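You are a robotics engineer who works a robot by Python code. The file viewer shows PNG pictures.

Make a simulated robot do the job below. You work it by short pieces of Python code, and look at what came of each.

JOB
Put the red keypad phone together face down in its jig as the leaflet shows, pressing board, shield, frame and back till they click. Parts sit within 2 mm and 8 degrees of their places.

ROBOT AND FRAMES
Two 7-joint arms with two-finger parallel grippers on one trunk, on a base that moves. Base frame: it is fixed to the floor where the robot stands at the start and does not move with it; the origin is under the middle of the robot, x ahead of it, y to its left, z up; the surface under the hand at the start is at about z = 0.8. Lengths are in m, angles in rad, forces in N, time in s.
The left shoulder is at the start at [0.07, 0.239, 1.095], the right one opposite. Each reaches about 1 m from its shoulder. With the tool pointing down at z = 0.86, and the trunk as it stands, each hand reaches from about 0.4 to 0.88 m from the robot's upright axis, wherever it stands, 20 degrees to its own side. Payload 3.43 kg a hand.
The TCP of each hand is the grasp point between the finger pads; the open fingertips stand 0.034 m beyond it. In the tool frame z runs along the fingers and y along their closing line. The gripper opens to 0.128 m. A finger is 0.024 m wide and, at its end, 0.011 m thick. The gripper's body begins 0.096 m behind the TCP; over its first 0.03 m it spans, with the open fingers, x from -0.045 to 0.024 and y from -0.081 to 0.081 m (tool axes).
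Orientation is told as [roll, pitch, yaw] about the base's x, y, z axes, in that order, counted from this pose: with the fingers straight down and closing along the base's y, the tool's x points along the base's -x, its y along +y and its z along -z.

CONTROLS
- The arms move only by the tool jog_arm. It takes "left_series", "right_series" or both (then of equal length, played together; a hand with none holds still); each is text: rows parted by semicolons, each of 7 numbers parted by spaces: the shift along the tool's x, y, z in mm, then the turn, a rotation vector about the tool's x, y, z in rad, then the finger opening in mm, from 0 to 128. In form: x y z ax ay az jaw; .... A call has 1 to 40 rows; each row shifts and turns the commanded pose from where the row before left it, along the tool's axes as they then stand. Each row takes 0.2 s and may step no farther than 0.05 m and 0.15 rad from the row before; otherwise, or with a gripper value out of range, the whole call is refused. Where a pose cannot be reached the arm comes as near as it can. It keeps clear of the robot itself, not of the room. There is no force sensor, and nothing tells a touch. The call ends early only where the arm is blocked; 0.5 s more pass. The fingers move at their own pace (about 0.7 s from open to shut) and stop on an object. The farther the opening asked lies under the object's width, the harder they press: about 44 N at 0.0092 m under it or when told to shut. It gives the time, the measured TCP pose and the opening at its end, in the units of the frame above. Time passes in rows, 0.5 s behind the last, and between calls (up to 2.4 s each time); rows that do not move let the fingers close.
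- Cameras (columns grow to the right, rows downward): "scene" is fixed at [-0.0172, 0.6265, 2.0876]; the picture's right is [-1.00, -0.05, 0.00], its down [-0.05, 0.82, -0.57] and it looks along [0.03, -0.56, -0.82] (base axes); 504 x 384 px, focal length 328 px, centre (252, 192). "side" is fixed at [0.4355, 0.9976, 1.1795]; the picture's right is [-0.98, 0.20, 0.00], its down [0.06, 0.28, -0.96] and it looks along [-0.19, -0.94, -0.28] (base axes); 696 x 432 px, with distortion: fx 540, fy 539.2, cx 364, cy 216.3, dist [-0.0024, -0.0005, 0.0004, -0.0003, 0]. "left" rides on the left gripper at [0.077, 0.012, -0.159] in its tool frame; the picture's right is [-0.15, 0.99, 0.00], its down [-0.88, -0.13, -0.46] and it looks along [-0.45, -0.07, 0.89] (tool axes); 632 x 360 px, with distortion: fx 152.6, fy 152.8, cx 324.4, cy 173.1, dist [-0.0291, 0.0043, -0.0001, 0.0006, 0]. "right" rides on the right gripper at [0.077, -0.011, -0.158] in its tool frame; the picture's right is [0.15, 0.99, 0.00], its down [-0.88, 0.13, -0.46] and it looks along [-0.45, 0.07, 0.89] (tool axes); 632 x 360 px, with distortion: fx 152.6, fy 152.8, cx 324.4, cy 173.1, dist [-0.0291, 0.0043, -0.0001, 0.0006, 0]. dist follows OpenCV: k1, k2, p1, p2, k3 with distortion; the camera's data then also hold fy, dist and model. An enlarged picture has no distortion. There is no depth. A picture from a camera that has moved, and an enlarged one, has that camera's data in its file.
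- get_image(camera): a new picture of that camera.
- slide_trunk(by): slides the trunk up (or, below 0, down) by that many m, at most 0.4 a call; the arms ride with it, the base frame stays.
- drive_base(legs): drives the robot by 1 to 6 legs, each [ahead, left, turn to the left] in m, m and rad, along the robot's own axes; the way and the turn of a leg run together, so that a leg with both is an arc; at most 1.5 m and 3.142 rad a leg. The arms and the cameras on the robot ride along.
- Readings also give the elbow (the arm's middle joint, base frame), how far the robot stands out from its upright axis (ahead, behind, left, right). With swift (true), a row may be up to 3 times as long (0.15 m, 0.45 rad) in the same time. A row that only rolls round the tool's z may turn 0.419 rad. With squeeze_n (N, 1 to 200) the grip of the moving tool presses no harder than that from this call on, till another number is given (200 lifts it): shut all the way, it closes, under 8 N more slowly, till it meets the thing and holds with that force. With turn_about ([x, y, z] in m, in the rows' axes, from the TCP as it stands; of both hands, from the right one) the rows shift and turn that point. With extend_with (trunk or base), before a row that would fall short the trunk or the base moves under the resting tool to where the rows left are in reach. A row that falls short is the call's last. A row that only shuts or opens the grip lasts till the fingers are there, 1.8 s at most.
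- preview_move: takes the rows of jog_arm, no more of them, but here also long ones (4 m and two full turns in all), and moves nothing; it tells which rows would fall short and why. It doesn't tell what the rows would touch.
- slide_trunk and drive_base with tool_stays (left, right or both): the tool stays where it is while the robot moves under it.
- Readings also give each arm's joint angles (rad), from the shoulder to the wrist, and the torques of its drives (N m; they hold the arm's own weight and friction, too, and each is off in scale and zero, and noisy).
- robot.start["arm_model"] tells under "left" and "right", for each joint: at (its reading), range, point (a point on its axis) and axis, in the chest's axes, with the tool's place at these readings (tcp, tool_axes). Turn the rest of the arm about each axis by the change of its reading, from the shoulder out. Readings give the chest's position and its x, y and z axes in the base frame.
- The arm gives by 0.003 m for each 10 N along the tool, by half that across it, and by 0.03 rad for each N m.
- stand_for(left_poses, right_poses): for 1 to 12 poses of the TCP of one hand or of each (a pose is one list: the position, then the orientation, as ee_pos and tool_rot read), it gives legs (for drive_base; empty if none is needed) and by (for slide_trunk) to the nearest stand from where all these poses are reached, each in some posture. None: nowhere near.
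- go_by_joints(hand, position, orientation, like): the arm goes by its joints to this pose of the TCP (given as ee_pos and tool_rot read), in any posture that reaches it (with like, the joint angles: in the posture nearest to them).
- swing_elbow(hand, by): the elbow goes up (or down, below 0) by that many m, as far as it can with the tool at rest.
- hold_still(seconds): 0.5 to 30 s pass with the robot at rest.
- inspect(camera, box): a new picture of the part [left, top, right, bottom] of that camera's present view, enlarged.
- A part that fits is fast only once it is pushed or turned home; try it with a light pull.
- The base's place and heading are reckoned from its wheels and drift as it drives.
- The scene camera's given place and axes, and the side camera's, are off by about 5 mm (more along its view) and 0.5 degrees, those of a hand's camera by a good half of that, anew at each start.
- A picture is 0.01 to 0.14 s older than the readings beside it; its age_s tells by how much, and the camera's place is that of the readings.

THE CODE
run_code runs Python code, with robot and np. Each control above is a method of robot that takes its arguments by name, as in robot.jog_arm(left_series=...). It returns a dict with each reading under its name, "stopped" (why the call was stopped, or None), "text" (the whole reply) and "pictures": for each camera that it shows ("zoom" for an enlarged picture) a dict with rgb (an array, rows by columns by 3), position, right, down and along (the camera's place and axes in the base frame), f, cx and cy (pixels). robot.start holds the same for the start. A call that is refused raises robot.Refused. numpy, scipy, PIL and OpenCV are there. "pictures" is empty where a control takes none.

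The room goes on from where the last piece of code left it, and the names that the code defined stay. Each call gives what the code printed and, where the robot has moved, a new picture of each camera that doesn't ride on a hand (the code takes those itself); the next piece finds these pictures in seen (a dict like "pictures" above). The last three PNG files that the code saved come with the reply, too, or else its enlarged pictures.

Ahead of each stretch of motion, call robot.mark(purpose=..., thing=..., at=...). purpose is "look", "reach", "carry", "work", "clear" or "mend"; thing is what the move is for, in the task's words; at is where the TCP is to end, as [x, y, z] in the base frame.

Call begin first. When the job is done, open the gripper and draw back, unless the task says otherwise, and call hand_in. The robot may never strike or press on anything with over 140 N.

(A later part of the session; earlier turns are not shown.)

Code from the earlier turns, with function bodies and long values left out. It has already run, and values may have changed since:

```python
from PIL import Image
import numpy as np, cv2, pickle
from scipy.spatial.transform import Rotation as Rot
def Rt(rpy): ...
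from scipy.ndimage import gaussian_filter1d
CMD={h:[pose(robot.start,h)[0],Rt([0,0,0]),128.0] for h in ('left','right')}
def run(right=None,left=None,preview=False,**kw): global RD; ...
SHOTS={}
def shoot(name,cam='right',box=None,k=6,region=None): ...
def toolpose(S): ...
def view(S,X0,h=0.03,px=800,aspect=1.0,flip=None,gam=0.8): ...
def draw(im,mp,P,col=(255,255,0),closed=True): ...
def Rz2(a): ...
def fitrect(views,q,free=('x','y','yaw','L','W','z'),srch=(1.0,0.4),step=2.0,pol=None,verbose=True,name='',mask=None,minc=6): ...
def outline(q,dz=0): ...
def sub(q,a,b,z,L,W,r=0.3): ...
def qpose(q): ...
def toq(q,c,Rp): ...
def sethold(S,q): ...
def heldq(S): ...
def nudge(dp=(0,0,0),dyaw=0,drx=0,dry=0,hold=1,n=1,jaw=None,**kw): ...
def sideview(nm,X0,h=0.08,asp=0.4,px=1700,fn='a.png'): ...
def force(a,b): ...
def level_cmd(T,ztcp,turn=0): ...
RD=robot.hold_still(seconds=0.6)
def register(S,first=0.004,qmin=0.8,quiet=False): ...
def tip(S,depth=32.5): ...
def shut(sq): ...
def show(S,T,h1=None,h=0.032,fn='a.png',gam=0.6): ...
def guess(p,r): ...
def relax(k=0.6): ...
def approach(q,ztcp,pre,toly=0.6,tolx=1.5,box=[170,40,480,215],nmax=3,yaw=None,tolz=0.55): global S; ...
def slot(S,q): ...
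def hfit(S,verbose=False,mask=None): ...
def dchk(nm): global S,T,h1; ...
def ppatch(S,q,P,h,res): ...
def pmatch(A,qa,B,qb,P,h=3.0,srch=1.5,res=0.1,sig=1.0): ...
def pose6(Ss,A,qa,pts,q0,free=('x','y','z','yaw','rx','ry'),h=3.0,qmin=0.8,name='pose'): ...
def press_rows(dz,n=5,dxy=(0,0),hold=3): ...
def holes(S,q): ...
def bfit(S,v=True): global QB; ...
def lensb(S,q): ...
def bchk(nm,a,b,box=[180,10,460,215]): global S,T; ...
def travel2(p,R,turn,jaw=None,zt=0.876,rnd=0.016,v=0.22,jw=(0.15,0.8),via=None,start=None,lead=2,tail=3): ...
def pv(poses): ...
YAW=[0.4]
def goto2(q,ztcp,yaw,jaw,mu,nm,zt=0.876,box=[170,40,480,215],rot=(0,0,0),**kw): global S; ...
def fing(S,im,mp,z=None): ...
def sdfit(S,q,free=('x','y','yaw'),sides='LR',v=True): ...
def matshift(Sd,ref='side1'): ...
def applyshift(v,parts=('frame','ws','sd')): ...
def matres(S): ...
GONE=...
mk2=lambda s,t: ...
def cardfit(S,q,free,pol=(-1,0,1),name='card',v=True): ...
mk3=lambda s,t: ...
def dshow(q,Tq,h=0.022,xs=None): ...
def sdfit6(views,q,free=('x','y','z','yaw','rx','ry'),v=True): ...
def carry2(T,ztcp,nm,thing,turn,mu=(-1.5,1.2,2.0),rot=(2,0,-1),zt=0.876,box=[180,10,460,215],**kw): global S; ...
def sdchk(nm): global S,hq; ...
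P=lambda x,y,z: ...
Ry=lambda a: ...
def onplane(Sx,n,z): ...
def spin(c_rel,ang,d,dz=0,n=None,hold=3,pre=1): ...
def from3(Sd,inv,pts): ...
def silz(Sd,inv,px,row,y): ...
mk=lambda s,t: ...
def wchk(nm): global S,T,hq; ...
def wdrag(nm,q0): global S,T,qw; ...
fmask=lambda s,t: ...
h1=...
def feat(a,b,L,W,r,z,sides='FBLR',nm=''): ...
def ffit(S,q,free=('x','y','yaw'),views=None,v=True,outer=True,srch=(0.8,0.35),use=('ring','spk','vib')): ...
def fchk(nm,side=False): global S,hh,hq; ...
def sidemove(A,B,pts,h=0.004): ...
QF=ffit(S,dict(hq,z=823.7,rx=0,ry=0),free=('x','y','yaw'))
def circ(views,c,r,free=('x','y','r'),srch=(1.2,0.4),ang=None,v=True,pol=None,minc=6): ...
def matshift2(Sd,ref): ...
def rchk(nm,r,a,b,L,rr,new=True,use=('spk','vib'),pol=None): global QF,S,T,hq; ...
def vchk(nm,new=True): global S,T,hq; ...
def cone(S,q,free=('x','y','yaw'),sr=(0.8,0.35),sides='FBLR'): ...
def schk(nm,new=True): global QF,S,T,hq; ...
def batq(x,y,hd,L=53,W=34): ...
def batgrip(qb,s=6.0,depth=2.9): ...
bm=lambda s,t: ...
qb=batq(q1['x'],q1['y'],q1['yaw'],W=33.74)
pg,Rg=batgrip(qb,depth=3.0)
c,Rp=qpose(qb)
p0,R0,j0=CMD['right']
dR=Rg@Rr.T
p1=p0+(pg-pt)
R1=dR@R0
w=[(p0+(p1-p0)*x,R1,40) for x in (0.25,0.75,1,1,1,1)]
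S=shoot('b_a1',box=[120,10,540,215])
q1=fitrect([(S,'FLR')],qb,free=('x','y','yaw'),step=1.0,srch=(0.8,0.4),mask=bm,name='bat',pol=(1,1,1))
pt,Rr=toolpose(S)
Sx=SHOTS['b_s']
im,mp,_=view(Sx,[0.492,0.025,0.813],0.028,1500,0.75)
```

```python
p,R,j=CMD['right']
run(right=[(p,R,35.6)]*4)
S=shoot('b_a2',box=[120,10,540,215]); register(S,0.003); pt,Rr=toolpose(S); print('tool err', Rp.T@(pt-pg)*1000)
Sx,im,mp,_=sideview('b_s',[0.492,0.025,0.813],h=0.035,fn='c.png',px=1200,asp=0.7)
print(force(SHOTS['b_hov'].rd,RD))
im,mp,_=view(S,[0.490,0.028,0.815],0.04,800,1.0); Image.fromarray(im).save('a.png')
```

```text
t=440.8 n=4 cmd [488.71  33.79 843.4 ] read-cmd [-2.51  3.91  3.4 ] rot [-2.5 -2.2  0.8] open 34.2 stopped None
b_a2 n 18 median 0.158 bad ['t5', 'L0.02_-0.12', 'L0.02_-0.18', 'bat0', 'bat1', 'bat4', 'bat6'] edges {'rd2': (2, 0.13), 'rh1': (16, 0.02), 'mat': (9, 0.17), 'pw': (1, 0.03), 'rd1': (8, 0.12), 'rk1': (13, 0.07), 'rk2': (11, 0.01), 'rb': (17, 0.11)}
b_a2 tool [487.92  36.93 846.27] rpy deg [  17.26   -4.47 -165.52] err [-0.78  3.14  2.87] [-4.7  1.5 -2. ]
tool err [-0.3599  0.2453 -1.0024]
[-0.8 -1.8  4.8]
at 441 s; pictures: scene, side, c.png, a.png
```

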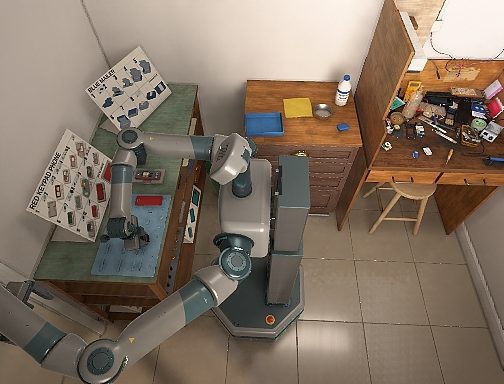

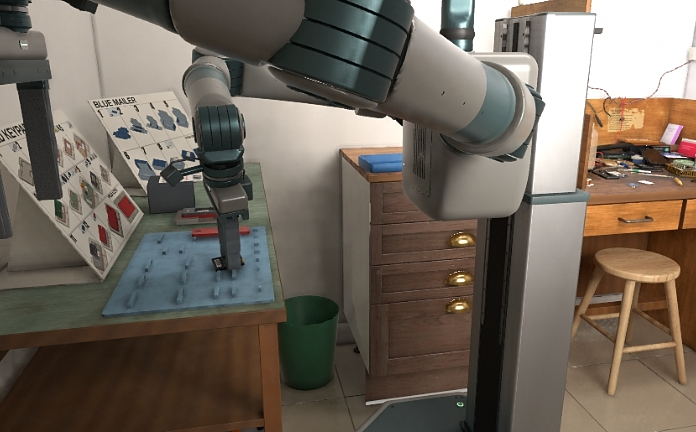

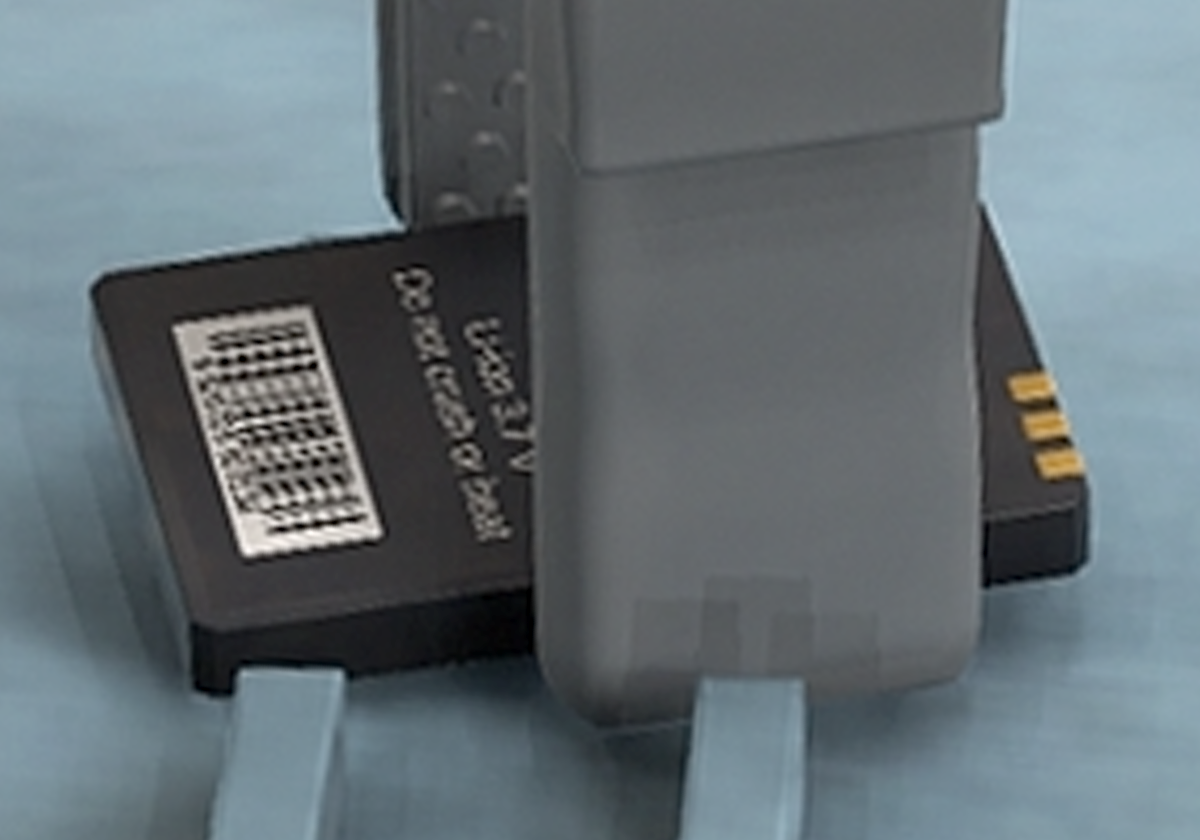

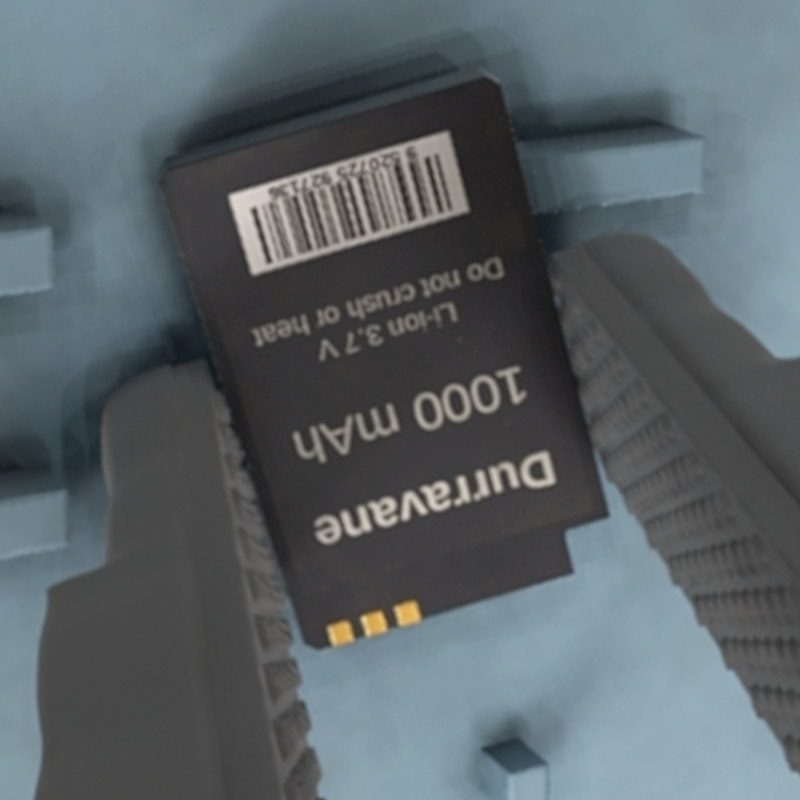

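```python
shut(12)
S=shoot('b_grip',box=[120,10,540,215]); register(S,0.003)
robot.mark(purpose='carry',thing='battery',at=[0.561,-0.3137,0.8595])
p,R,j=CMD['right']; run(right=[(p+[0,0,d/1000],R,0) for d in (3,9,15,15,15)])
S=shoot('b_up',box=[120,10,540,215]); register(S,0.004)
Sx,im,mp,_=sideview('b_s',[0.492,0.025,0.824],h=0.04,fn='c.png',px=1200,asp=0.7)
ims=[]
for k in ['b_grip','b_up']:
    Sx=SHOTS[k]; p,R=toolpose(Sx); X0=p+R@np.array([0.006,0,0.031]); im,mp,_=view(Sx,X0,0.036,800,1.0,gam=0.7); ims.append(im)
Image.fromarray(np.hstack(ims)).save('a.png')
```

```text
t=441.5 n=1 cmd [488.71  33.79 843.4 ] read-cmd [-2.41  4.11  3.5 ] rot [ 3.1  0.3 -2.7] open 33.2 stopped None
b_grip n 21 median 0.152 bad ['t5', 'L0.02_-0.12', 'L0.02_-0.18', 'bat0', 'bat1', 'bat4', 'bat6'] edges {'rd2': (10, 0.08), 'rh1': (19, 0.14), 'mat': (43, 0.09), 'rd1': (10, 0.06), 'rk1': (13, 0.12), 'rk2': (13, 0.12), 'rb': (17, 0.09)}
b_grip tool [488.08  36.93 846.76] rpy deg [  16.94   -4.47 -165.55] err [-0.63  3.14  3.36] [ 0.7  2.8 -2.9]
t=442.6 n=5 cmd [488.71  33.79 858.4 ] read-cmd [-2.41  2.81  0.7 ] rot [ 1.9  1.  -0.6] open 33.2 stopped None
b_up n 25 median 0.097 bad ['t5', 'L0.02_-0.12', 'L0.02_-0.18'] edges {'rd2': (9, 0.09), 'rh1': (18, 0.05), 'mat': (44, 0.07), 'rd1': (9, 0.09), 'rk1': (2, 0.15), 'rk2': (2, 0.23), 'rb': (14, 0.11)}
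b_up tool [488.06  36.16 859.78] rpy deg [  16.98   -4.55 -165.52] err [-0.65  2.37  1.38] [-0.2  4.  -2.3]
at 443 s; pictures: scene, side, c.png, a.png
```

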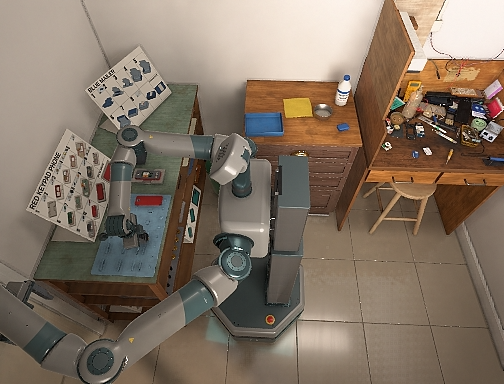

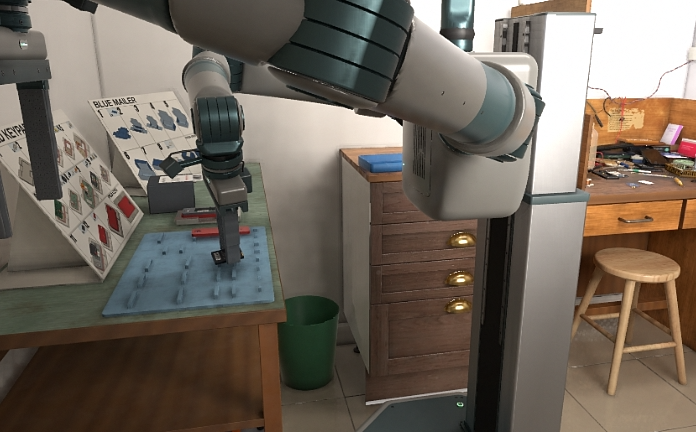

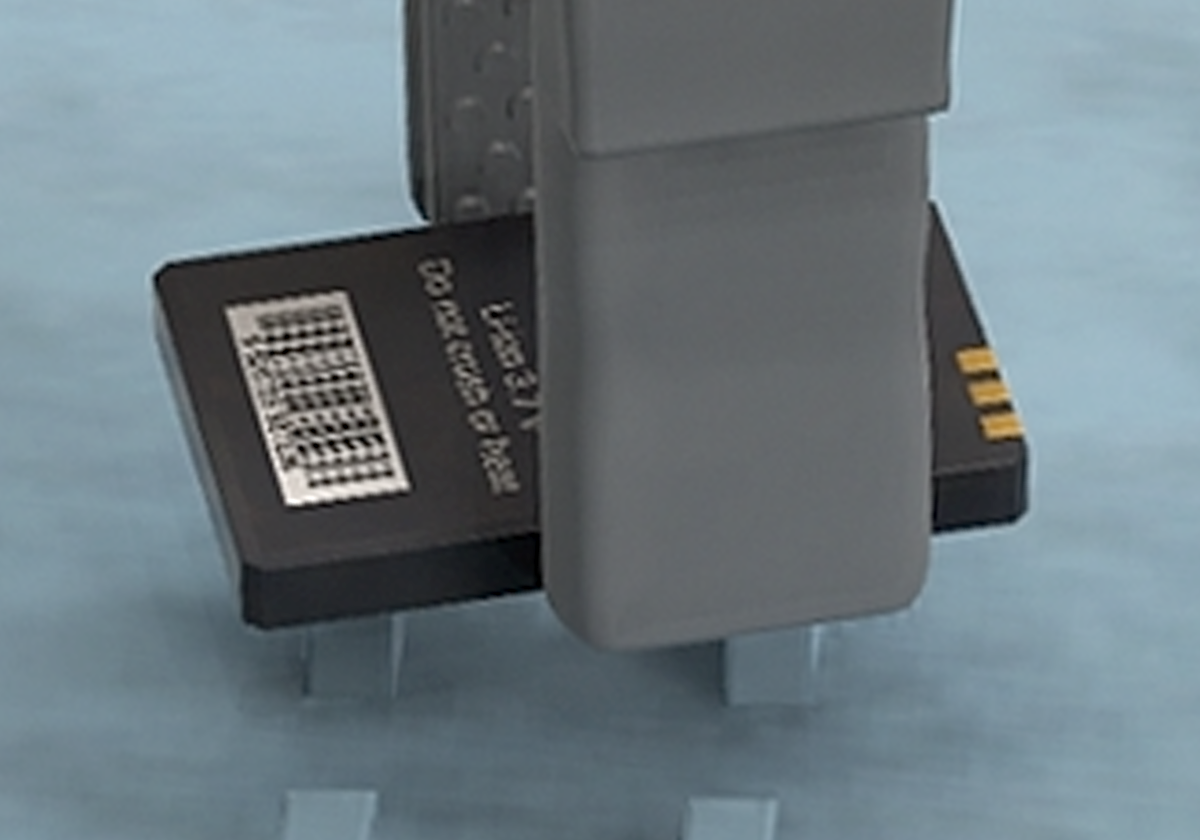

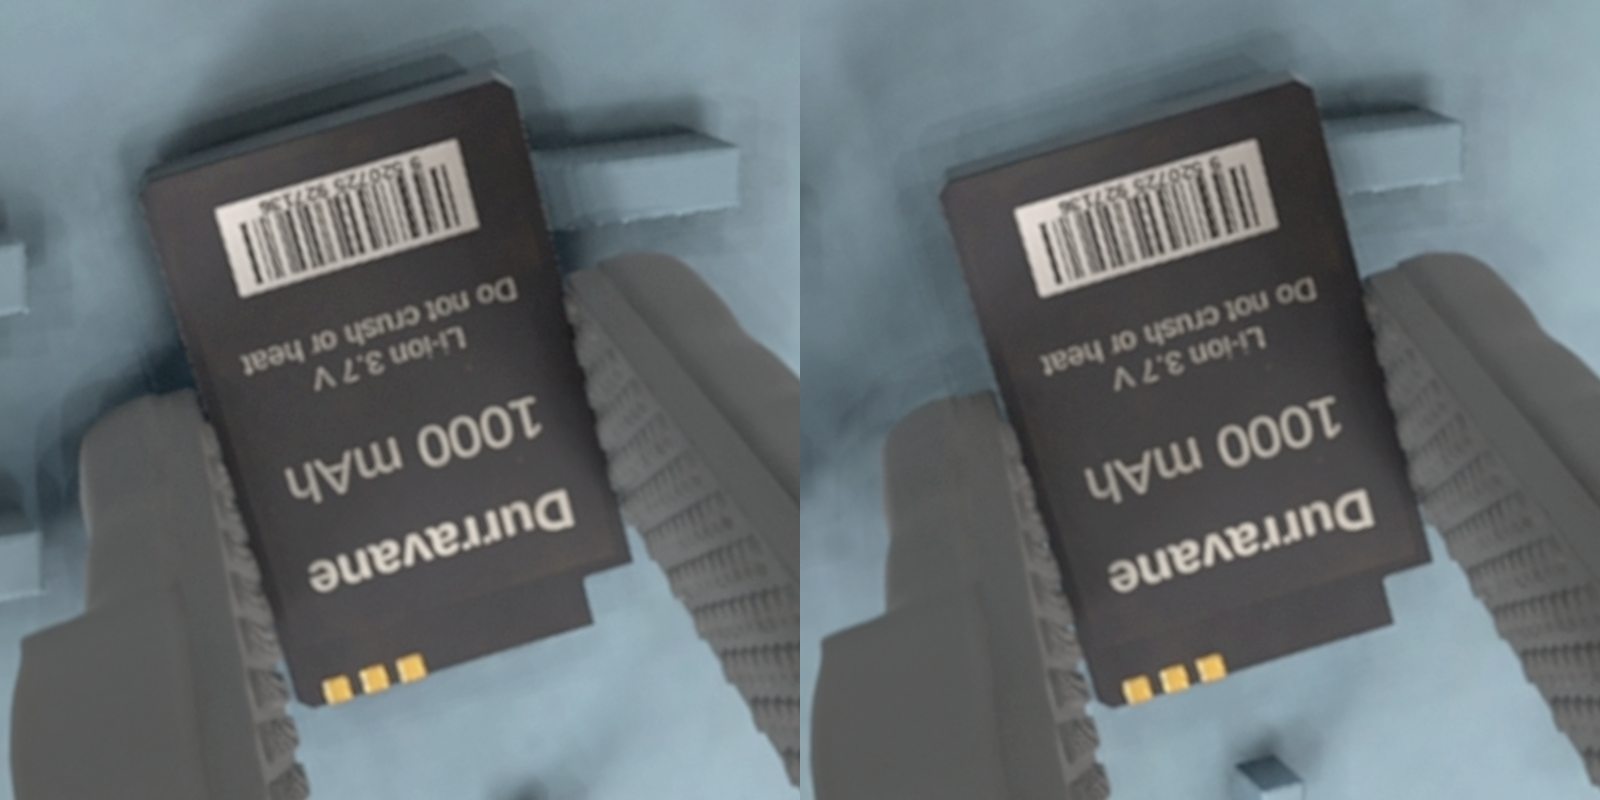

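```python
for k in ('bat0','bat1','bat3','bat4','bat5','bat6'): GONE.add(k)
Sx=SHOTS['b_s']; pt,Rr=toolpose(S)
Rb_=Rr@Rt([0,0,0]).T
q0=toq(dict(L=53,W=33.74,r=1.5),pt+Rr@np.array([0.006,0,0.0323]),Rb_)
bm2=lambda s,t: (s in 'LR' and ((s=='L' and t>8) or (s=='R' and t<-8))) or (s=='F' and -4<t<11) or s=='B' or (s=='L' and -20.5<t<-19) or (s=='R' and t>20)
qa=fitrect([(S,'FLR')],q0,free=('x','y','yaw'),step=0.8,srch=(1.2,0.4),mask=bm,name='bat',pol=(1,1,1))
qa2=fitrect([(S,'FLRB'),(Sx,'LFB')],qa,free=('x','y','z','yaw','ry','L','W'),step=0.8,srch=(0.7,0.35),mask=bm2,name='bat',pol=(1,1,1),minc=4)
im,mp,_=view(Sx,[0.492,0.025,0.826],0.034,1200,0.7); draw(im,mp,outline(qa2)); draw(im,mp,outline(qa2,-4.8),(0,255,255)); Image.fromarray(im).save('c.png')
im,mp,_=view(S,[qa['x']/1000,qa['y']/1000,qa['z']/1000],0.034,1000,1.0,gam=0.6); draw(im,mp,outline(qa2)); Image.fromarray(im).save('a.png')
sethold(S,qa2)
Sr=SHOTS['f_rel']; qf_=dict(QF,x=550.13,y=-313.79,yaw=0.84)
qwn=fitrect([(Sr,'FBLR')],sub(qf_,5.0,0,823.7,53.6,34.6,0.2),free=('x','y','L','W'),step=1.0,srch=(0.8,0.35),name='window',minc=3,mask=lambda s,t: not((s=='F' and (t<-4 or t>11)) or (s=='L' and t<-20)))
print(Rz2(np.radians(0.84)).T@[qwn['x']-550.13,qwn['y']+313.79,0])
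im,mp,_=view(Sr,[0.555,-0.3137,0.8237],0.024,800,1.4,gam=0.6); draw(im,mp,outline(qwn)); Image.fromarray(im).save('b.png')
```

```text
bat L=53.00 W=33.74 r=1.50 x=492.67 y=27.58 z=828.51 rx=16.98 ry=-4.55 yaw=-165.76  | b_up F25:-0.00 L57:+0.04 R62:+0.03
bat L=51.96 W=35.02 r=1.50 x=491.83 y=25.86 z=824.54 rx=16.98 ry=-13.17 yaw=-168.89  | b_up F19:+0.00 B40:+0.02 L20:-0.00 R20:+0.00 | b_s F19:-0.01 B35:-0.03 L4:+0.00
in hand [ 3.87  0.21 36.71] [-0.47 -9.22 -0.64]
window x=554.49 y=-313.62 yaw=0.84 z=823.70 L=53.43 W=34.29 r=0.20  | f_rel F15:-0.01 B34:-0.02 L47:+0.01 R52:-0.01
[4.3591 0.1083 0.    ]
at 443 s; pictures: c.png, a.png, b.png
```

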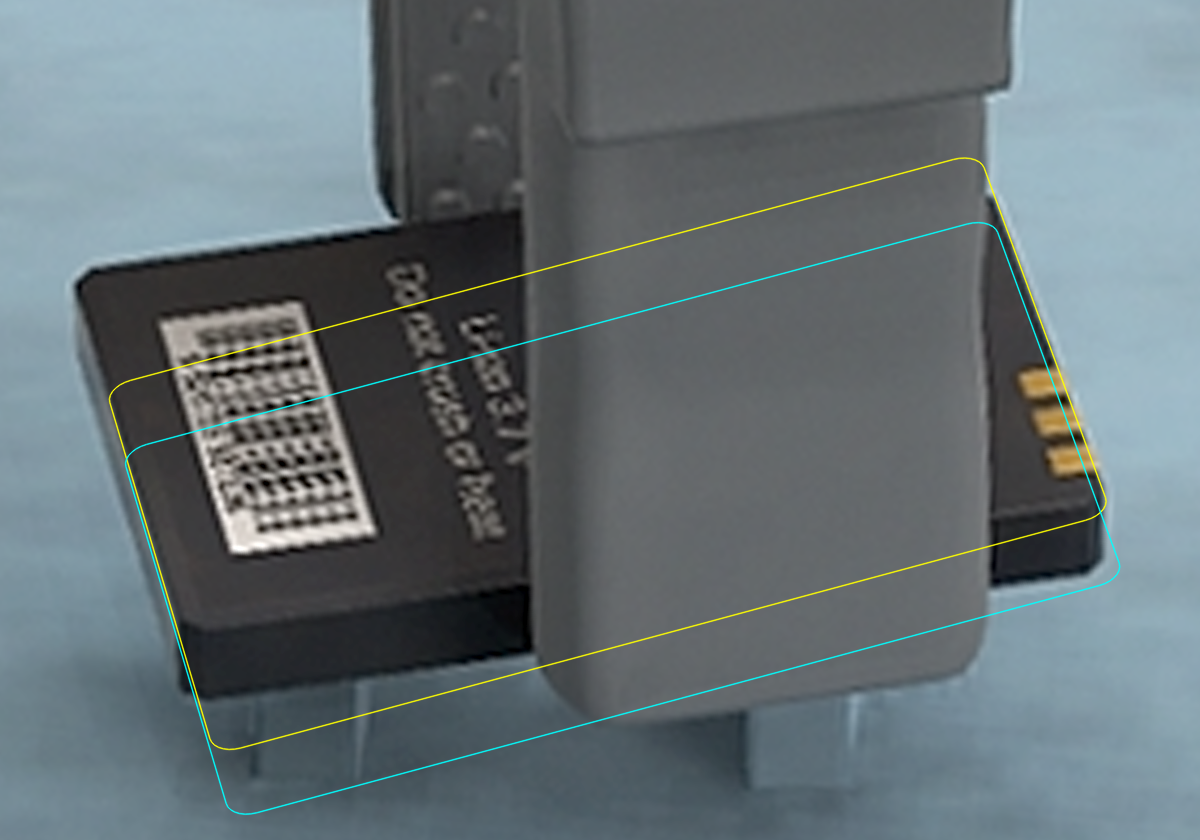

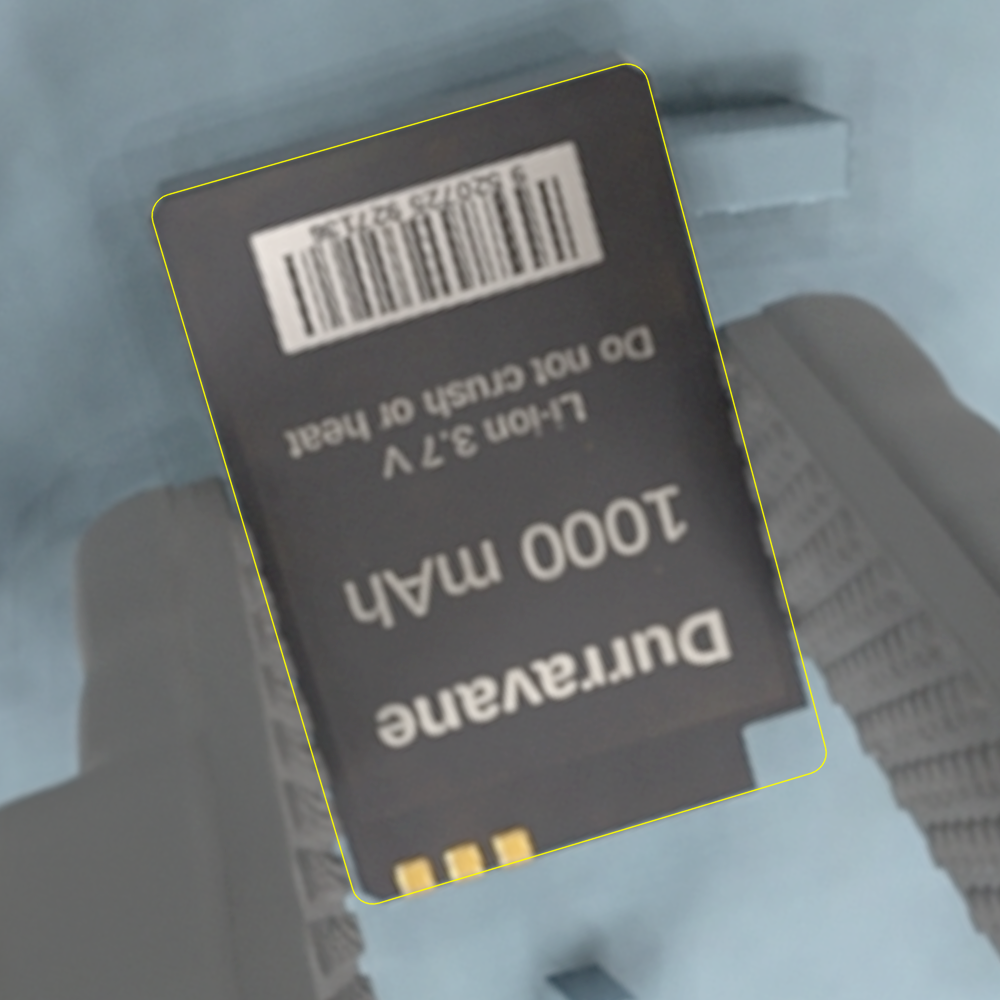

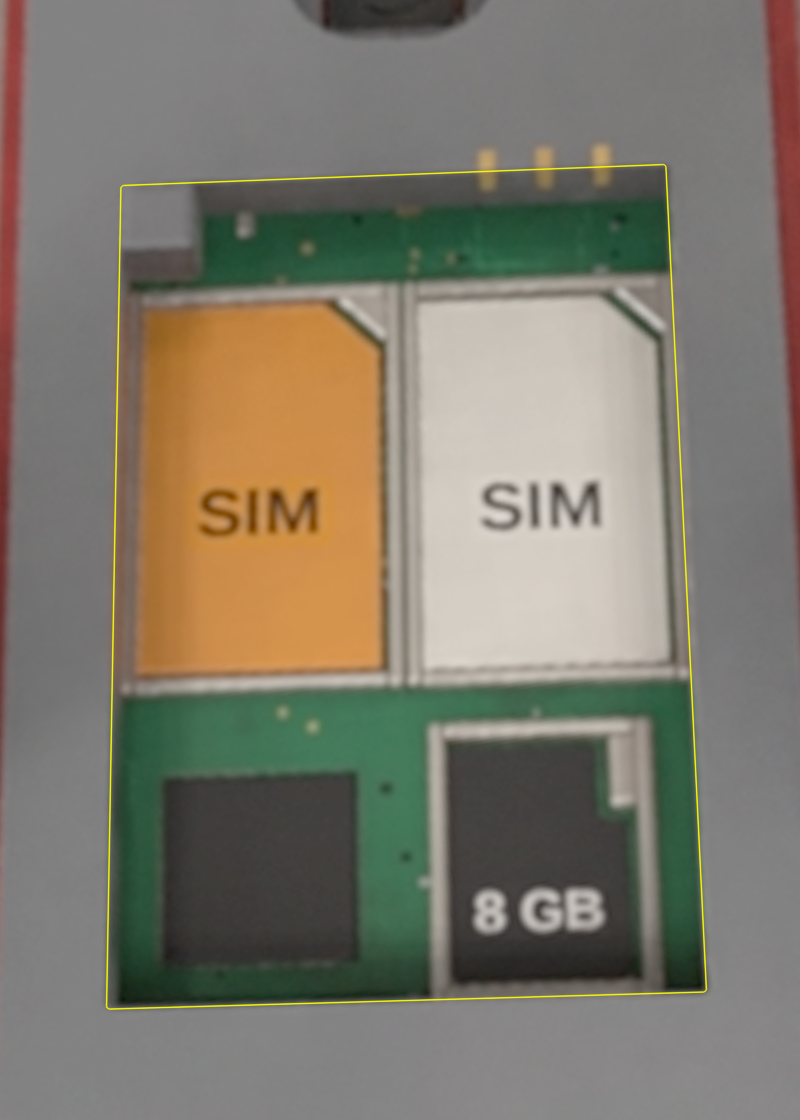

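```python
sethold(S,qa)
T=sub(QF,4.4,0.0,823.7,53.5,34.5,0.2)
guess((-2.2,2.2,1.4),(3,0,0)); p,R=level_cmd(T,862.8)
robot.mark(purpose='carry',thing='battery',at=[p[0]-0.002,p[1]+0.002,0.859])
w=travel2(p+[0,0,0.003],R,166.6,zt=0.888,rnd=0.014,lead=1); w=w+[(p,R,w[-1][2])]*4
print(len(w),run(right=w,preview=True))
run(right=w); YAW[0]=1.1
S=shoot('b_h1',box=[170,10,480,215]); register(S,0.004)
Sx,im2,mp2,inv=sideview('b_s1',[0.555,-0.314,0.826],h=0.04,fn='c.png',px=1400,asp=0.45)
hq=heldq(S); hq=fitrect([(S,'FLR')],hq,free=('x','y','yaw'),step=0.8,srch=(1.0,0.4),mask=bm2,name='bat',pol=(1,1,1),minc=4)
draw(im2,mp2,outline(hq)); draw(im2,mp2,outline(hq,-4.8),(0,255,255)); Image.fromarray(im2).save('c.png')
im,mp,_=view(S,[0.555,-0.3137,0.826],0.03,900,1.3,gam=0.6); draw(im,mp,outline(hq)); draw(im,mp,outline(T),(0,255,255)); Image.fromarray(im).save('a.png')
```

```text
in hand [ 4.8 -0.  32.4] [-0.02 -0.07 -0.24]
29 every row is in reach
t=448.5 n=29 cmd [ 561.4 -315.8  861.4] read-cmd [-2.1  1.6  0.1] rot [-2.  -0.1 -3.5] open 33.2 stopped None
b_h1 n 24 median 0.058 bad [] edges {'jig': (36, 0.04), 'rd1': (8, 0.26), 'mat': (2, 0.38)}
b_h1 tool [ 559.42 -314.09  861.97] rpy deg [-0.24 -0.11  0.95] err [-1.97  1.71  0.57] [-1.1 -1.9 -2.8]
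bat L=53.00 W=33.74 r=1.50 x=555.55 y=-314.55 z=829.57 rx=-0.26 ry=-0.18 yaw=0.04  | b_h1 F18:+0.00 L21:+0.00 R5:+0.02
at 449 s; pictures: scene, side, c.png, a.png
```

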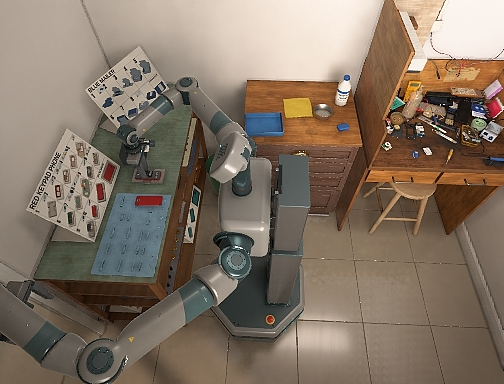

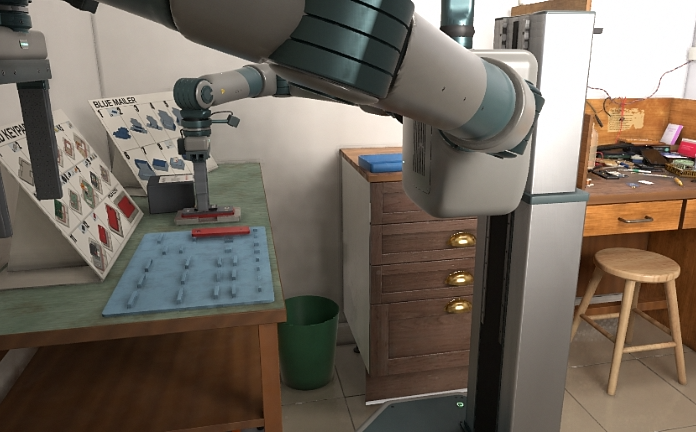

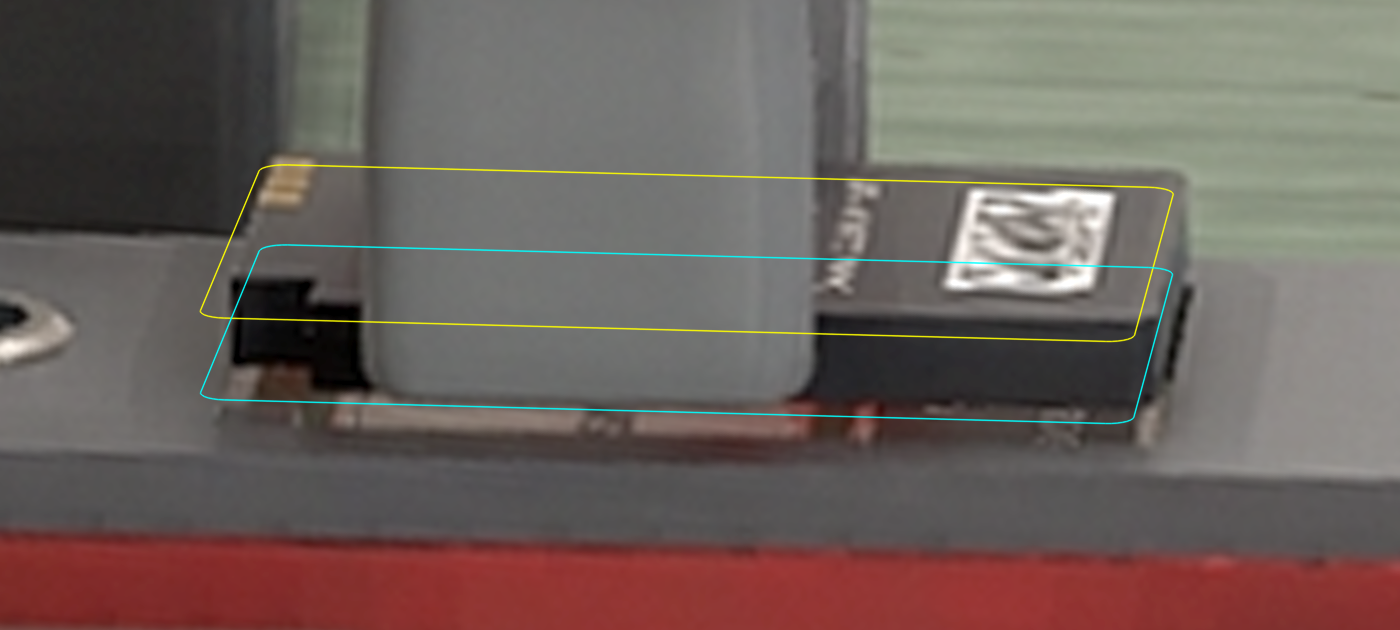

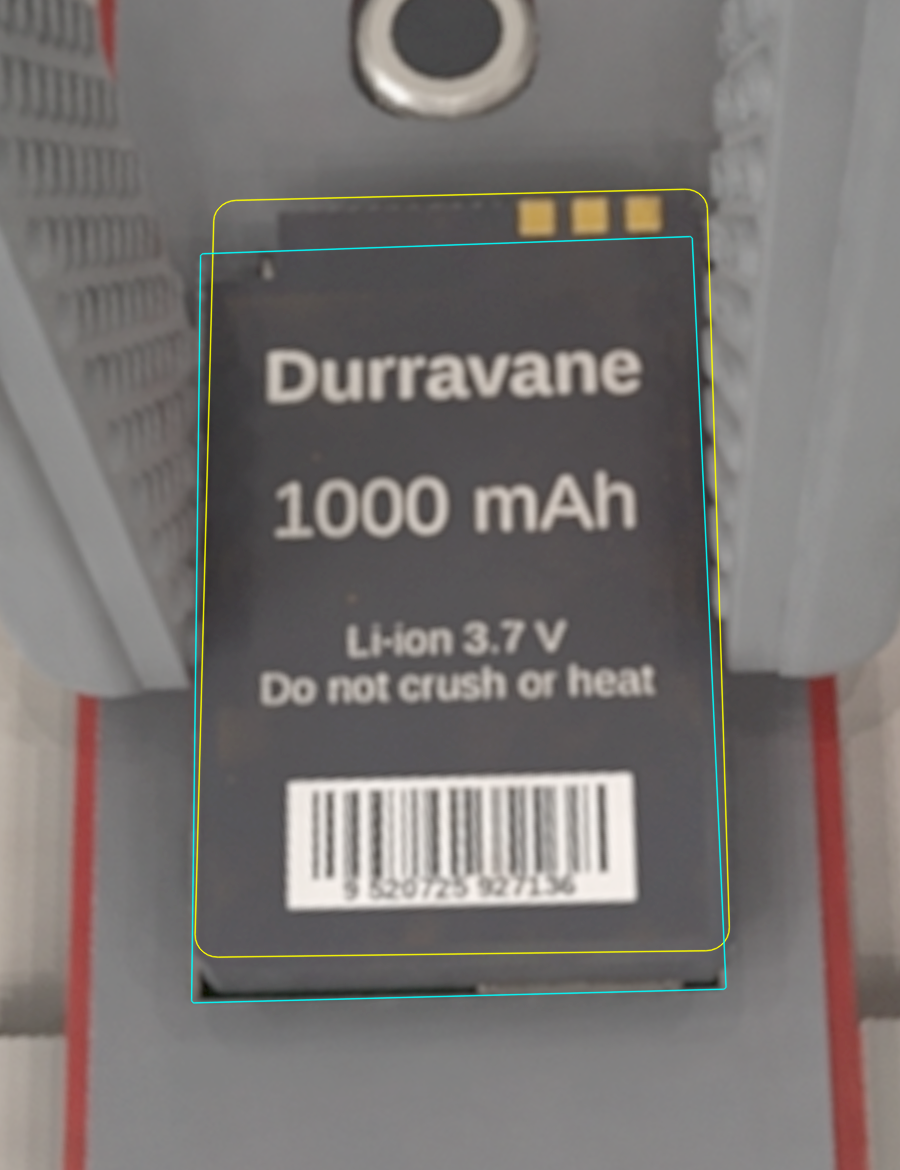

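```python
import copy
def moved_shot(A,B):
    C=copy.copy(A); C.R,C.t=B.R,B.t; C.name=A.name+'*'; return C
Su=moved_shot(SHOTS['b_up'],S)
h0=heldq(S); print(h0)
bmh=lambda s,t: (s=='L' and t>8) or (s=='R' and (t<-8 or t>20)) or (s=='F' and -4<t<11) or (s=='L' and -20.5<t<-19)
for dz in (0.7,):
    h1=dict(h0,z=h0['z']+dz,x=h0['x']-0.3,ry=0.2)
    h1=fitrect([(Su,'FLR')],h1,free=('x','y','yaw','W'),step=0.8,srch=(0.6,0.35),mask=bmh,name='hand',pol=(1,1,1))
    hs=fitrect([(Sx,'R')],h1,free=('z',),step=0.8,srch=(1.0,0.4),mask=lambda s,t:t<-8,name='side far edge',pol=(1,1,1),minc=4)
    hs2=fitrect([(Sx,'L')],h1,free=('z',),step=0.8,srch=(1.0,0.4),mask=lambda s,t:t>10,name='side near edge',pol=(-1,-1,-1),minc=4)
    hs3=fitrect([(Sx,'L')],dict(h1,W=h1['W']-10),free=('z',),step=0.5,srch=(1.0,0.4),mask=lambda s,t:t<-22,name='side notch edge',pol=(-1,-1,-1),minc=4)
    hs4=fitrect([(Sx,'L')],dict(h1),free=('z',),step=0.5,srch=(1.0,0.4),mask=lambda s,t:-21<t<-18.5,name='side near edge front',pol=(-1,-1,-1),minc=4)
    fs=fitrect([(Sx,'L')],dict(QF,W=47.35),free=('z','ry'),step=1.5,srch=(0.8,0.4),mask=lambda s,t:abs(t)<40,name='side frame edge',pol=(-1,-1,-1),minc=3)
im2,mp2,_=view(Sx,[0.555,-0.314,0.826],0.034,1600,0.45); hd=dict(h1,z=h1['z']+0.25); draw(im2,mp2,outline(hd)); draw(im2,mp2,outline(hd,-4.8),(0,255,255)); Image.fromarray(im2).save('c.png')
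im,mp,_=view(S,[0.555,-0.3137,0.826],0.03,900,1.3,gam=0.6); draw(im,mp,outline(h1)); draw(im,mp,outline(T),(0,255,255)); Image.fromarray(im).save('a.png')
print(ffit(S,QF,use=('spk','vib')))
```

```text
{'L': 53, 'W': 33.74, 'r': 1.5, 'x': np.float64(554.6879441133123), 'y': np.float64(-314.3038189970288), 'z': np.float64(829.5651105849398), 'rx': np.float64(-0.25823406209224603), 'ry': np.float64(-0.17902789993268922), 'yaw': np.float64(0.7184833410381647)}
hand L=53.00 W=33.71 r=1.50 x=554.43 y=-314.34 z=830.27 rx=-0.26 ry=0.20 yaw=0.74  | b_up* F19:-0.00 L23:+0.00 R27:-0.01
side far edge L=53.00 W=33.71 r=1.50 x=554.43 y=-314.34 z=830.47 rx=-0.26 ry=0.20 yaw=0.74  | b_s1 R19:-0.00
Traceback (most recent call last):
  File "code258", line 11, in <module>
    hs2=fitrect([(Sx,'L')],h1,free=('z',),step=0.8,srch=(1.0,0.4),mask=lambda s,t:t>10,name='side near edge',pol=(-1,-1,-1),minc=4)
  File "code22", line 46, in fitrect
    s=least_squares(lambda v:np.r_[res(v),(v-v0)*0.003],v0,loss='soft_l1',f_scale=0.08)
  File "code22", line 46, in <lambda>
    s=least_squares(lambda v:np.r_[res(v),(v-v0)*0.003],v0,loss='soft_l1',f_scale=0.08)
                                   ~~~^^^
  File "code22", line 44, in res
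    return out if split else np.concatenate(out)
                             ~~~~~~~~~~~~~~^^^^^
ValueError: need at least one array to concatenate
at 449 s; pictures: none, as the robot has not moved
```

```python
def zprof(Sx,q,pts,sign=-1,rng=1.2):
    c,Rp=qpose(q); out=[]; dz=np.arange(-rng-0.4,rng+0.401,0.04)
    for a0,a1,b in pts:
        aa=np.linspace(a0,a1,15); X=c+(np.stack([aa,0*aa+b,0*aa],1)@Rp.T)/1000
        im=Sx.render(X[None,:,:]+np.array([0,0,1.])*dz[:,None,None]/1000).astype(float).mean((1,2))
        g=gaussian_filter1d(im,4,order=1)*sign; g[np.abs(dz)>rng]=-9; out.append(round(float(dz[g.argmax()]),2))
    return out
print('near edge',zprof(Sx,h1,[(-24,-18,16.86),(-17,-10,16.86),(18.5,21,16.86),(22.5,25.5,11.9)],sign=1))
print('far edge',zprof(Sx,h1,[(-24,-18,-16.86),(-17,-12,-16.86)],sign=1))
print('bottom',zprof(Sx,dict(h1,z=h1['z']-4.8),[(-24,-18,16.86),(-17,-10,16.86),(18.5,21,16.86),(22.5,25.5,11.9)],sign=-1))
print('frame edge',zprof(Sx,QF,[(-45,-35,23.67),(-30,-25,23.67),(35,45,23.67)],sign=1))
im2,mp2,_=view(Sx,[0.555,-0.314,0.826],0.034,1600,0.45); hd=dict(h1,z=h1['z']+0.25); draw(im2,mp2,outline(hd)); draw(im2,mp2,outline(hd,-4.8),(0,255,255)); draw(im2,mp2,outline(dict(T,z=823.95)),(255,0,255)); Image.fromarray(im2).save('c.png')
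im,mp,_=view(S,[0.555,-0.3137,0.826],0.03,900,1.3,gam=0.6); draw(im,mp,outline(h1)); draw(im,mp,outline(T),(0,255,255)); Image.fromarray(im).save('a.png')
qq_=ffit(S,QF,use=('vib',))
```

```text
near edge [0.4, 0.44, 0.64, 0.64]
far edge [0.16, 0.24]
bottom [-0.08, -0.08, 0.12, 0.24]
frame edge [0.0, 0.04, 0.08]
frame x=550.06 y=-313.69 z=823.70 yaw=0.79 rx=0.00 ry=0.00  | vib F3:+0.01 B3:+0.01 L3:-0.00 R3:+0.10 | out L18:+0.05 R22:+0.00
at 449 s; pictures: c.png, a.png
```

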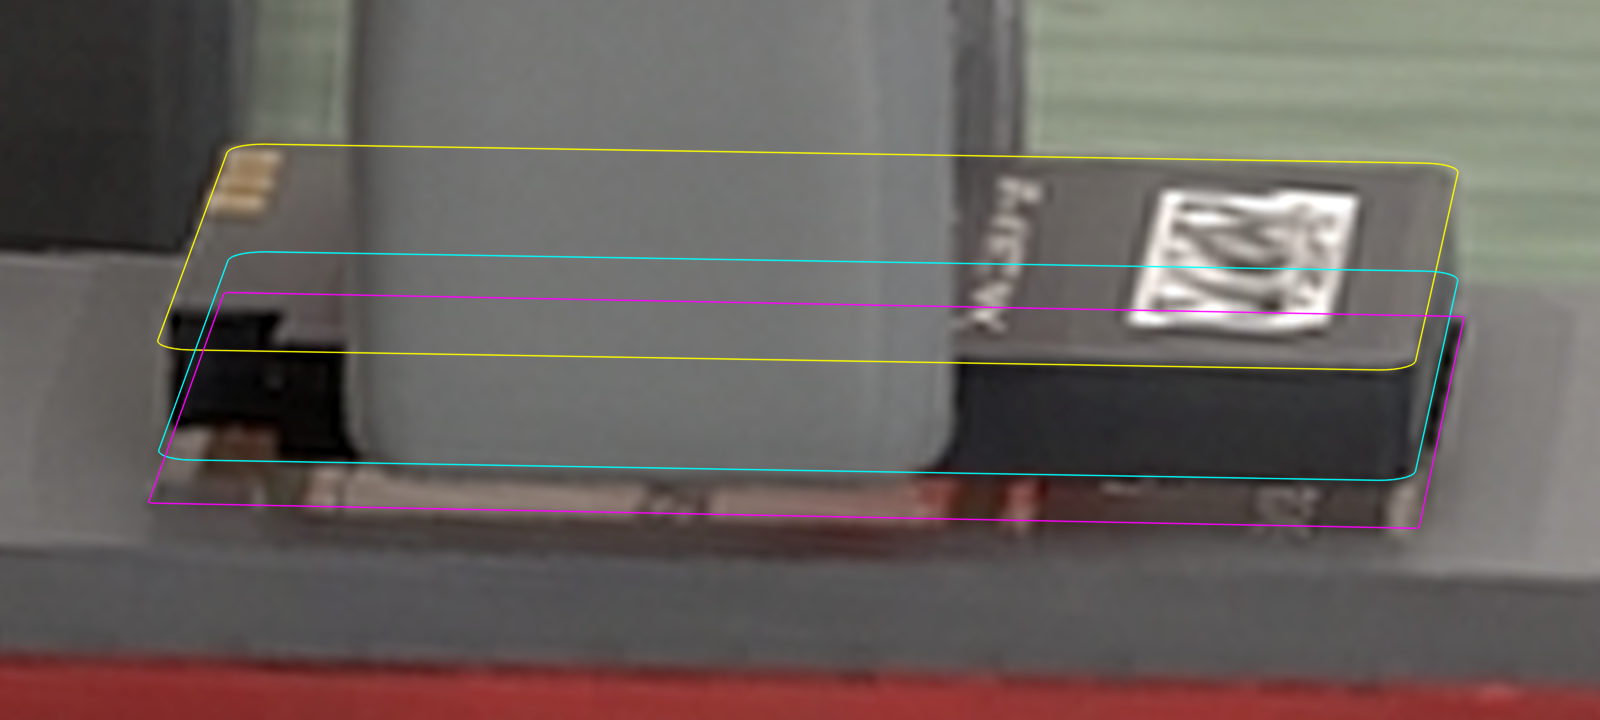

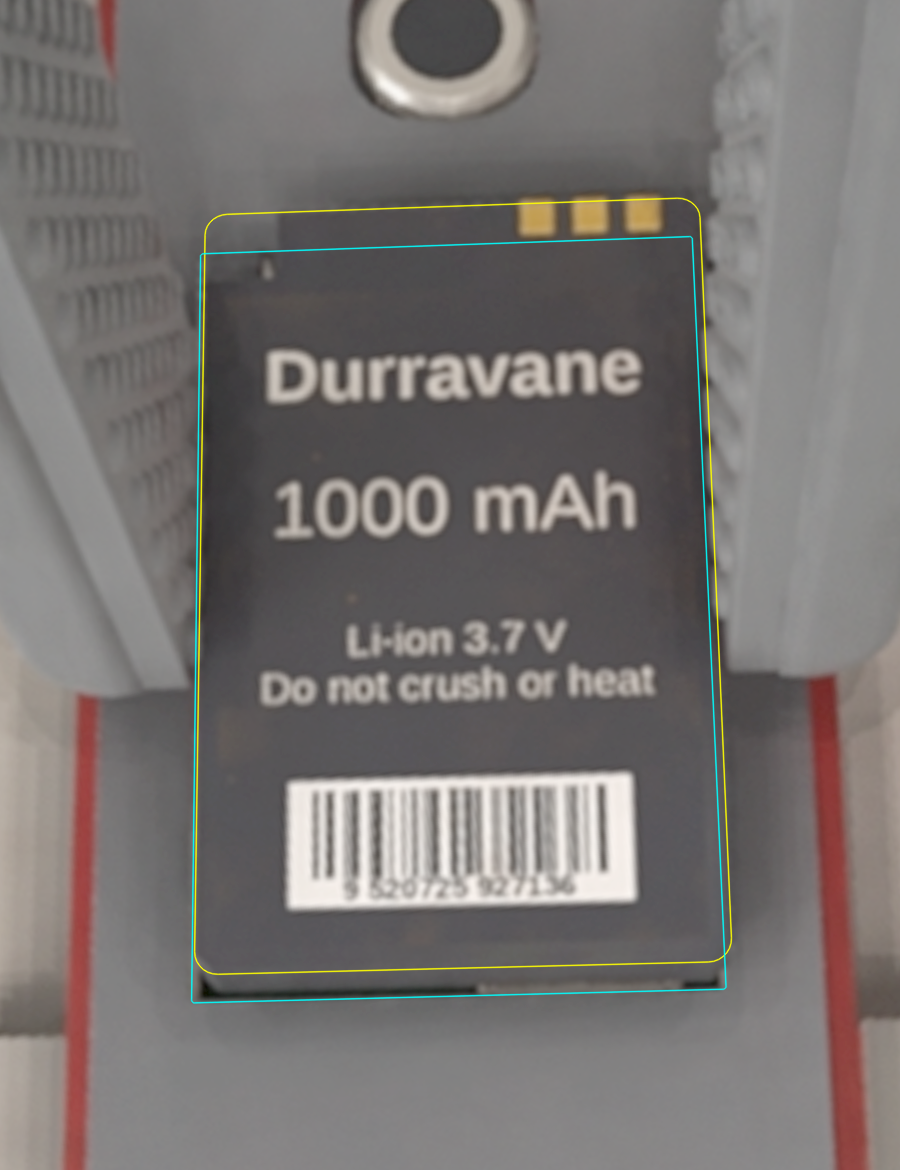

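```python
h2=dict(h1,z=830.6,x=554.42,L=52.7,ry=-0.05,rx=0.1); sethold(S,h2); QF.update(x=550.06,y=-313.71,yaw=0.82); T=sub(QF,4.4,0.0,823.7,53.5,34.5,0.2)
def batchk(nm):
    global S,hq
    S=shoot(nm,box=[170,10,480,215]); register(S,0.003); hq=heldq(S); f=ffit(S,QF,use=('vib',),v=False)
    print('   off %.2f %.2f yaw %.2f bottom %.2f tips %.2f | frame %.2f %.2f %.2f'%(hq['x']-T['x'],hq['y']-T['y'],hq['yaw']-T['yaw'],hq['z']-5.25,tip(S,34.9)[0][2],f['x'],f['y'],f['yaw']))
    im,mp,_=view(S,[0.555,-0.3137,0.826],0.03,700,1.3,gam=0.6); Image.fromarray(im).save('a.png')
nudge((0.0,0.5,-0.9),hold=3); batchk('b_h2')
```

```text
in hand [ 5.07 -0.04 31.36] [ 0.34  0.06 -0.21]
t=449.4 n=4 cmd [ 561.4 -315.3  860.5] read-cmd [-2.6  2.1 -0.3] rot [-2.  -0.1 -3.5] open 33.2 stopped None
b_h2 n 24 median 0.078 bad [] edges {'jig': (37, 0.04), 'rd1': (6, 0.29), 'mat': (2, 0.37)}
b_h2 tool [ 559.31 -313.16  861.15] rpy deg [-0.26 -0.11  0.96] err [-2.08  2.14  0.65] [-1.4 -1.9 -2.7]
   off -0.15 0.22 yaw -0.07 bottom 824.53 tips 826.26 | frame 550.05 -313.66 0.82
at 449 s; pictures: scene, side, a.png
```

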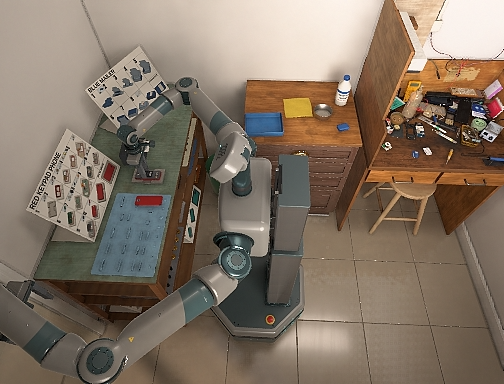

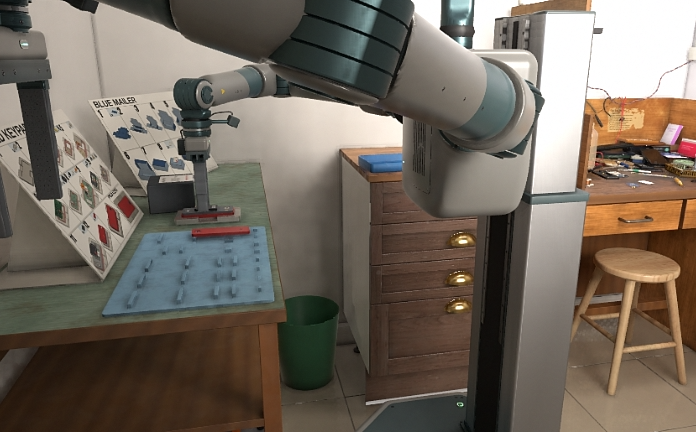

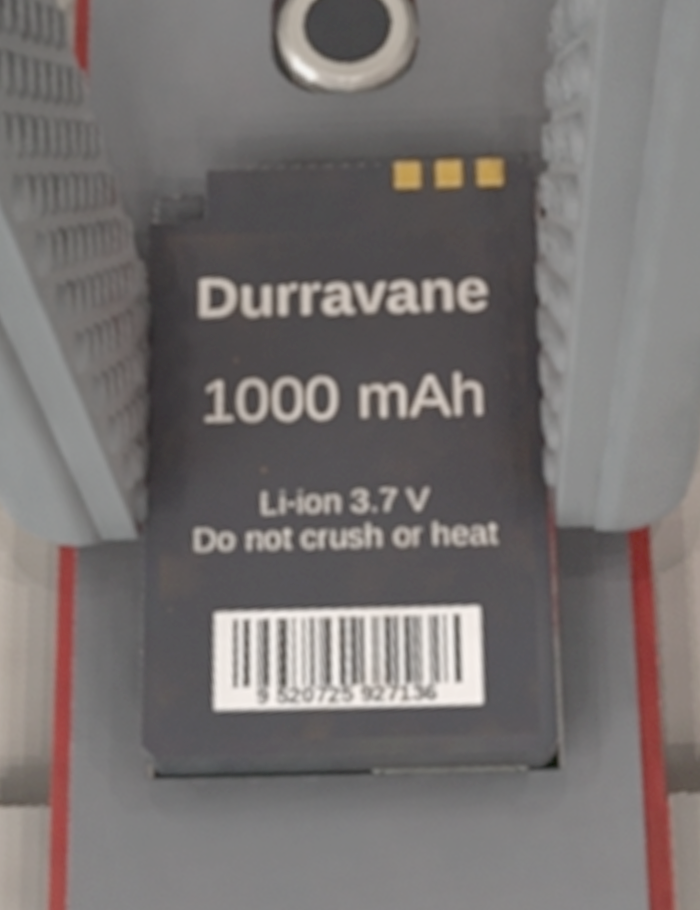

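```python
RD0=RD
nudge((0.1,-0.1,-2.6),n=2,hold=3); batchk('b_h3'); print(force(RD0,RD))
sideview('b_s2',[0.555,-0.314,0.824],h=0.04,fn='c.png',px=1200,asp=0.4)
```

```text
t=451.1 n=5 cmd [ 561.5 -315.4  857.9] read-cmd [-2.6  3.2  0.6] rot [-5.  -1.1 -3.5] open 33.2 stopped None
b_h3 n 24 median 0.051 bad [] edges {'jig': (36, 0.04), 'rd1': (8, 0.3), 'rb': (2, 0.25)}
b_h3 tool [ 558.71 -313.35  859.  ] rpy deg [-0.24 -0.11  0.94] err [-2.79  2.04  1.1 ] [-1.1 -2.1 -3.1]
   off -0.75 0.04 yaw -0.09 bottom 822.38 tips 824.11 | frame 550.57 -313.70 0.77
[-0.3 -1.2  1.4]
at 451 s; pictures: scene, side, a.png, c.png
```

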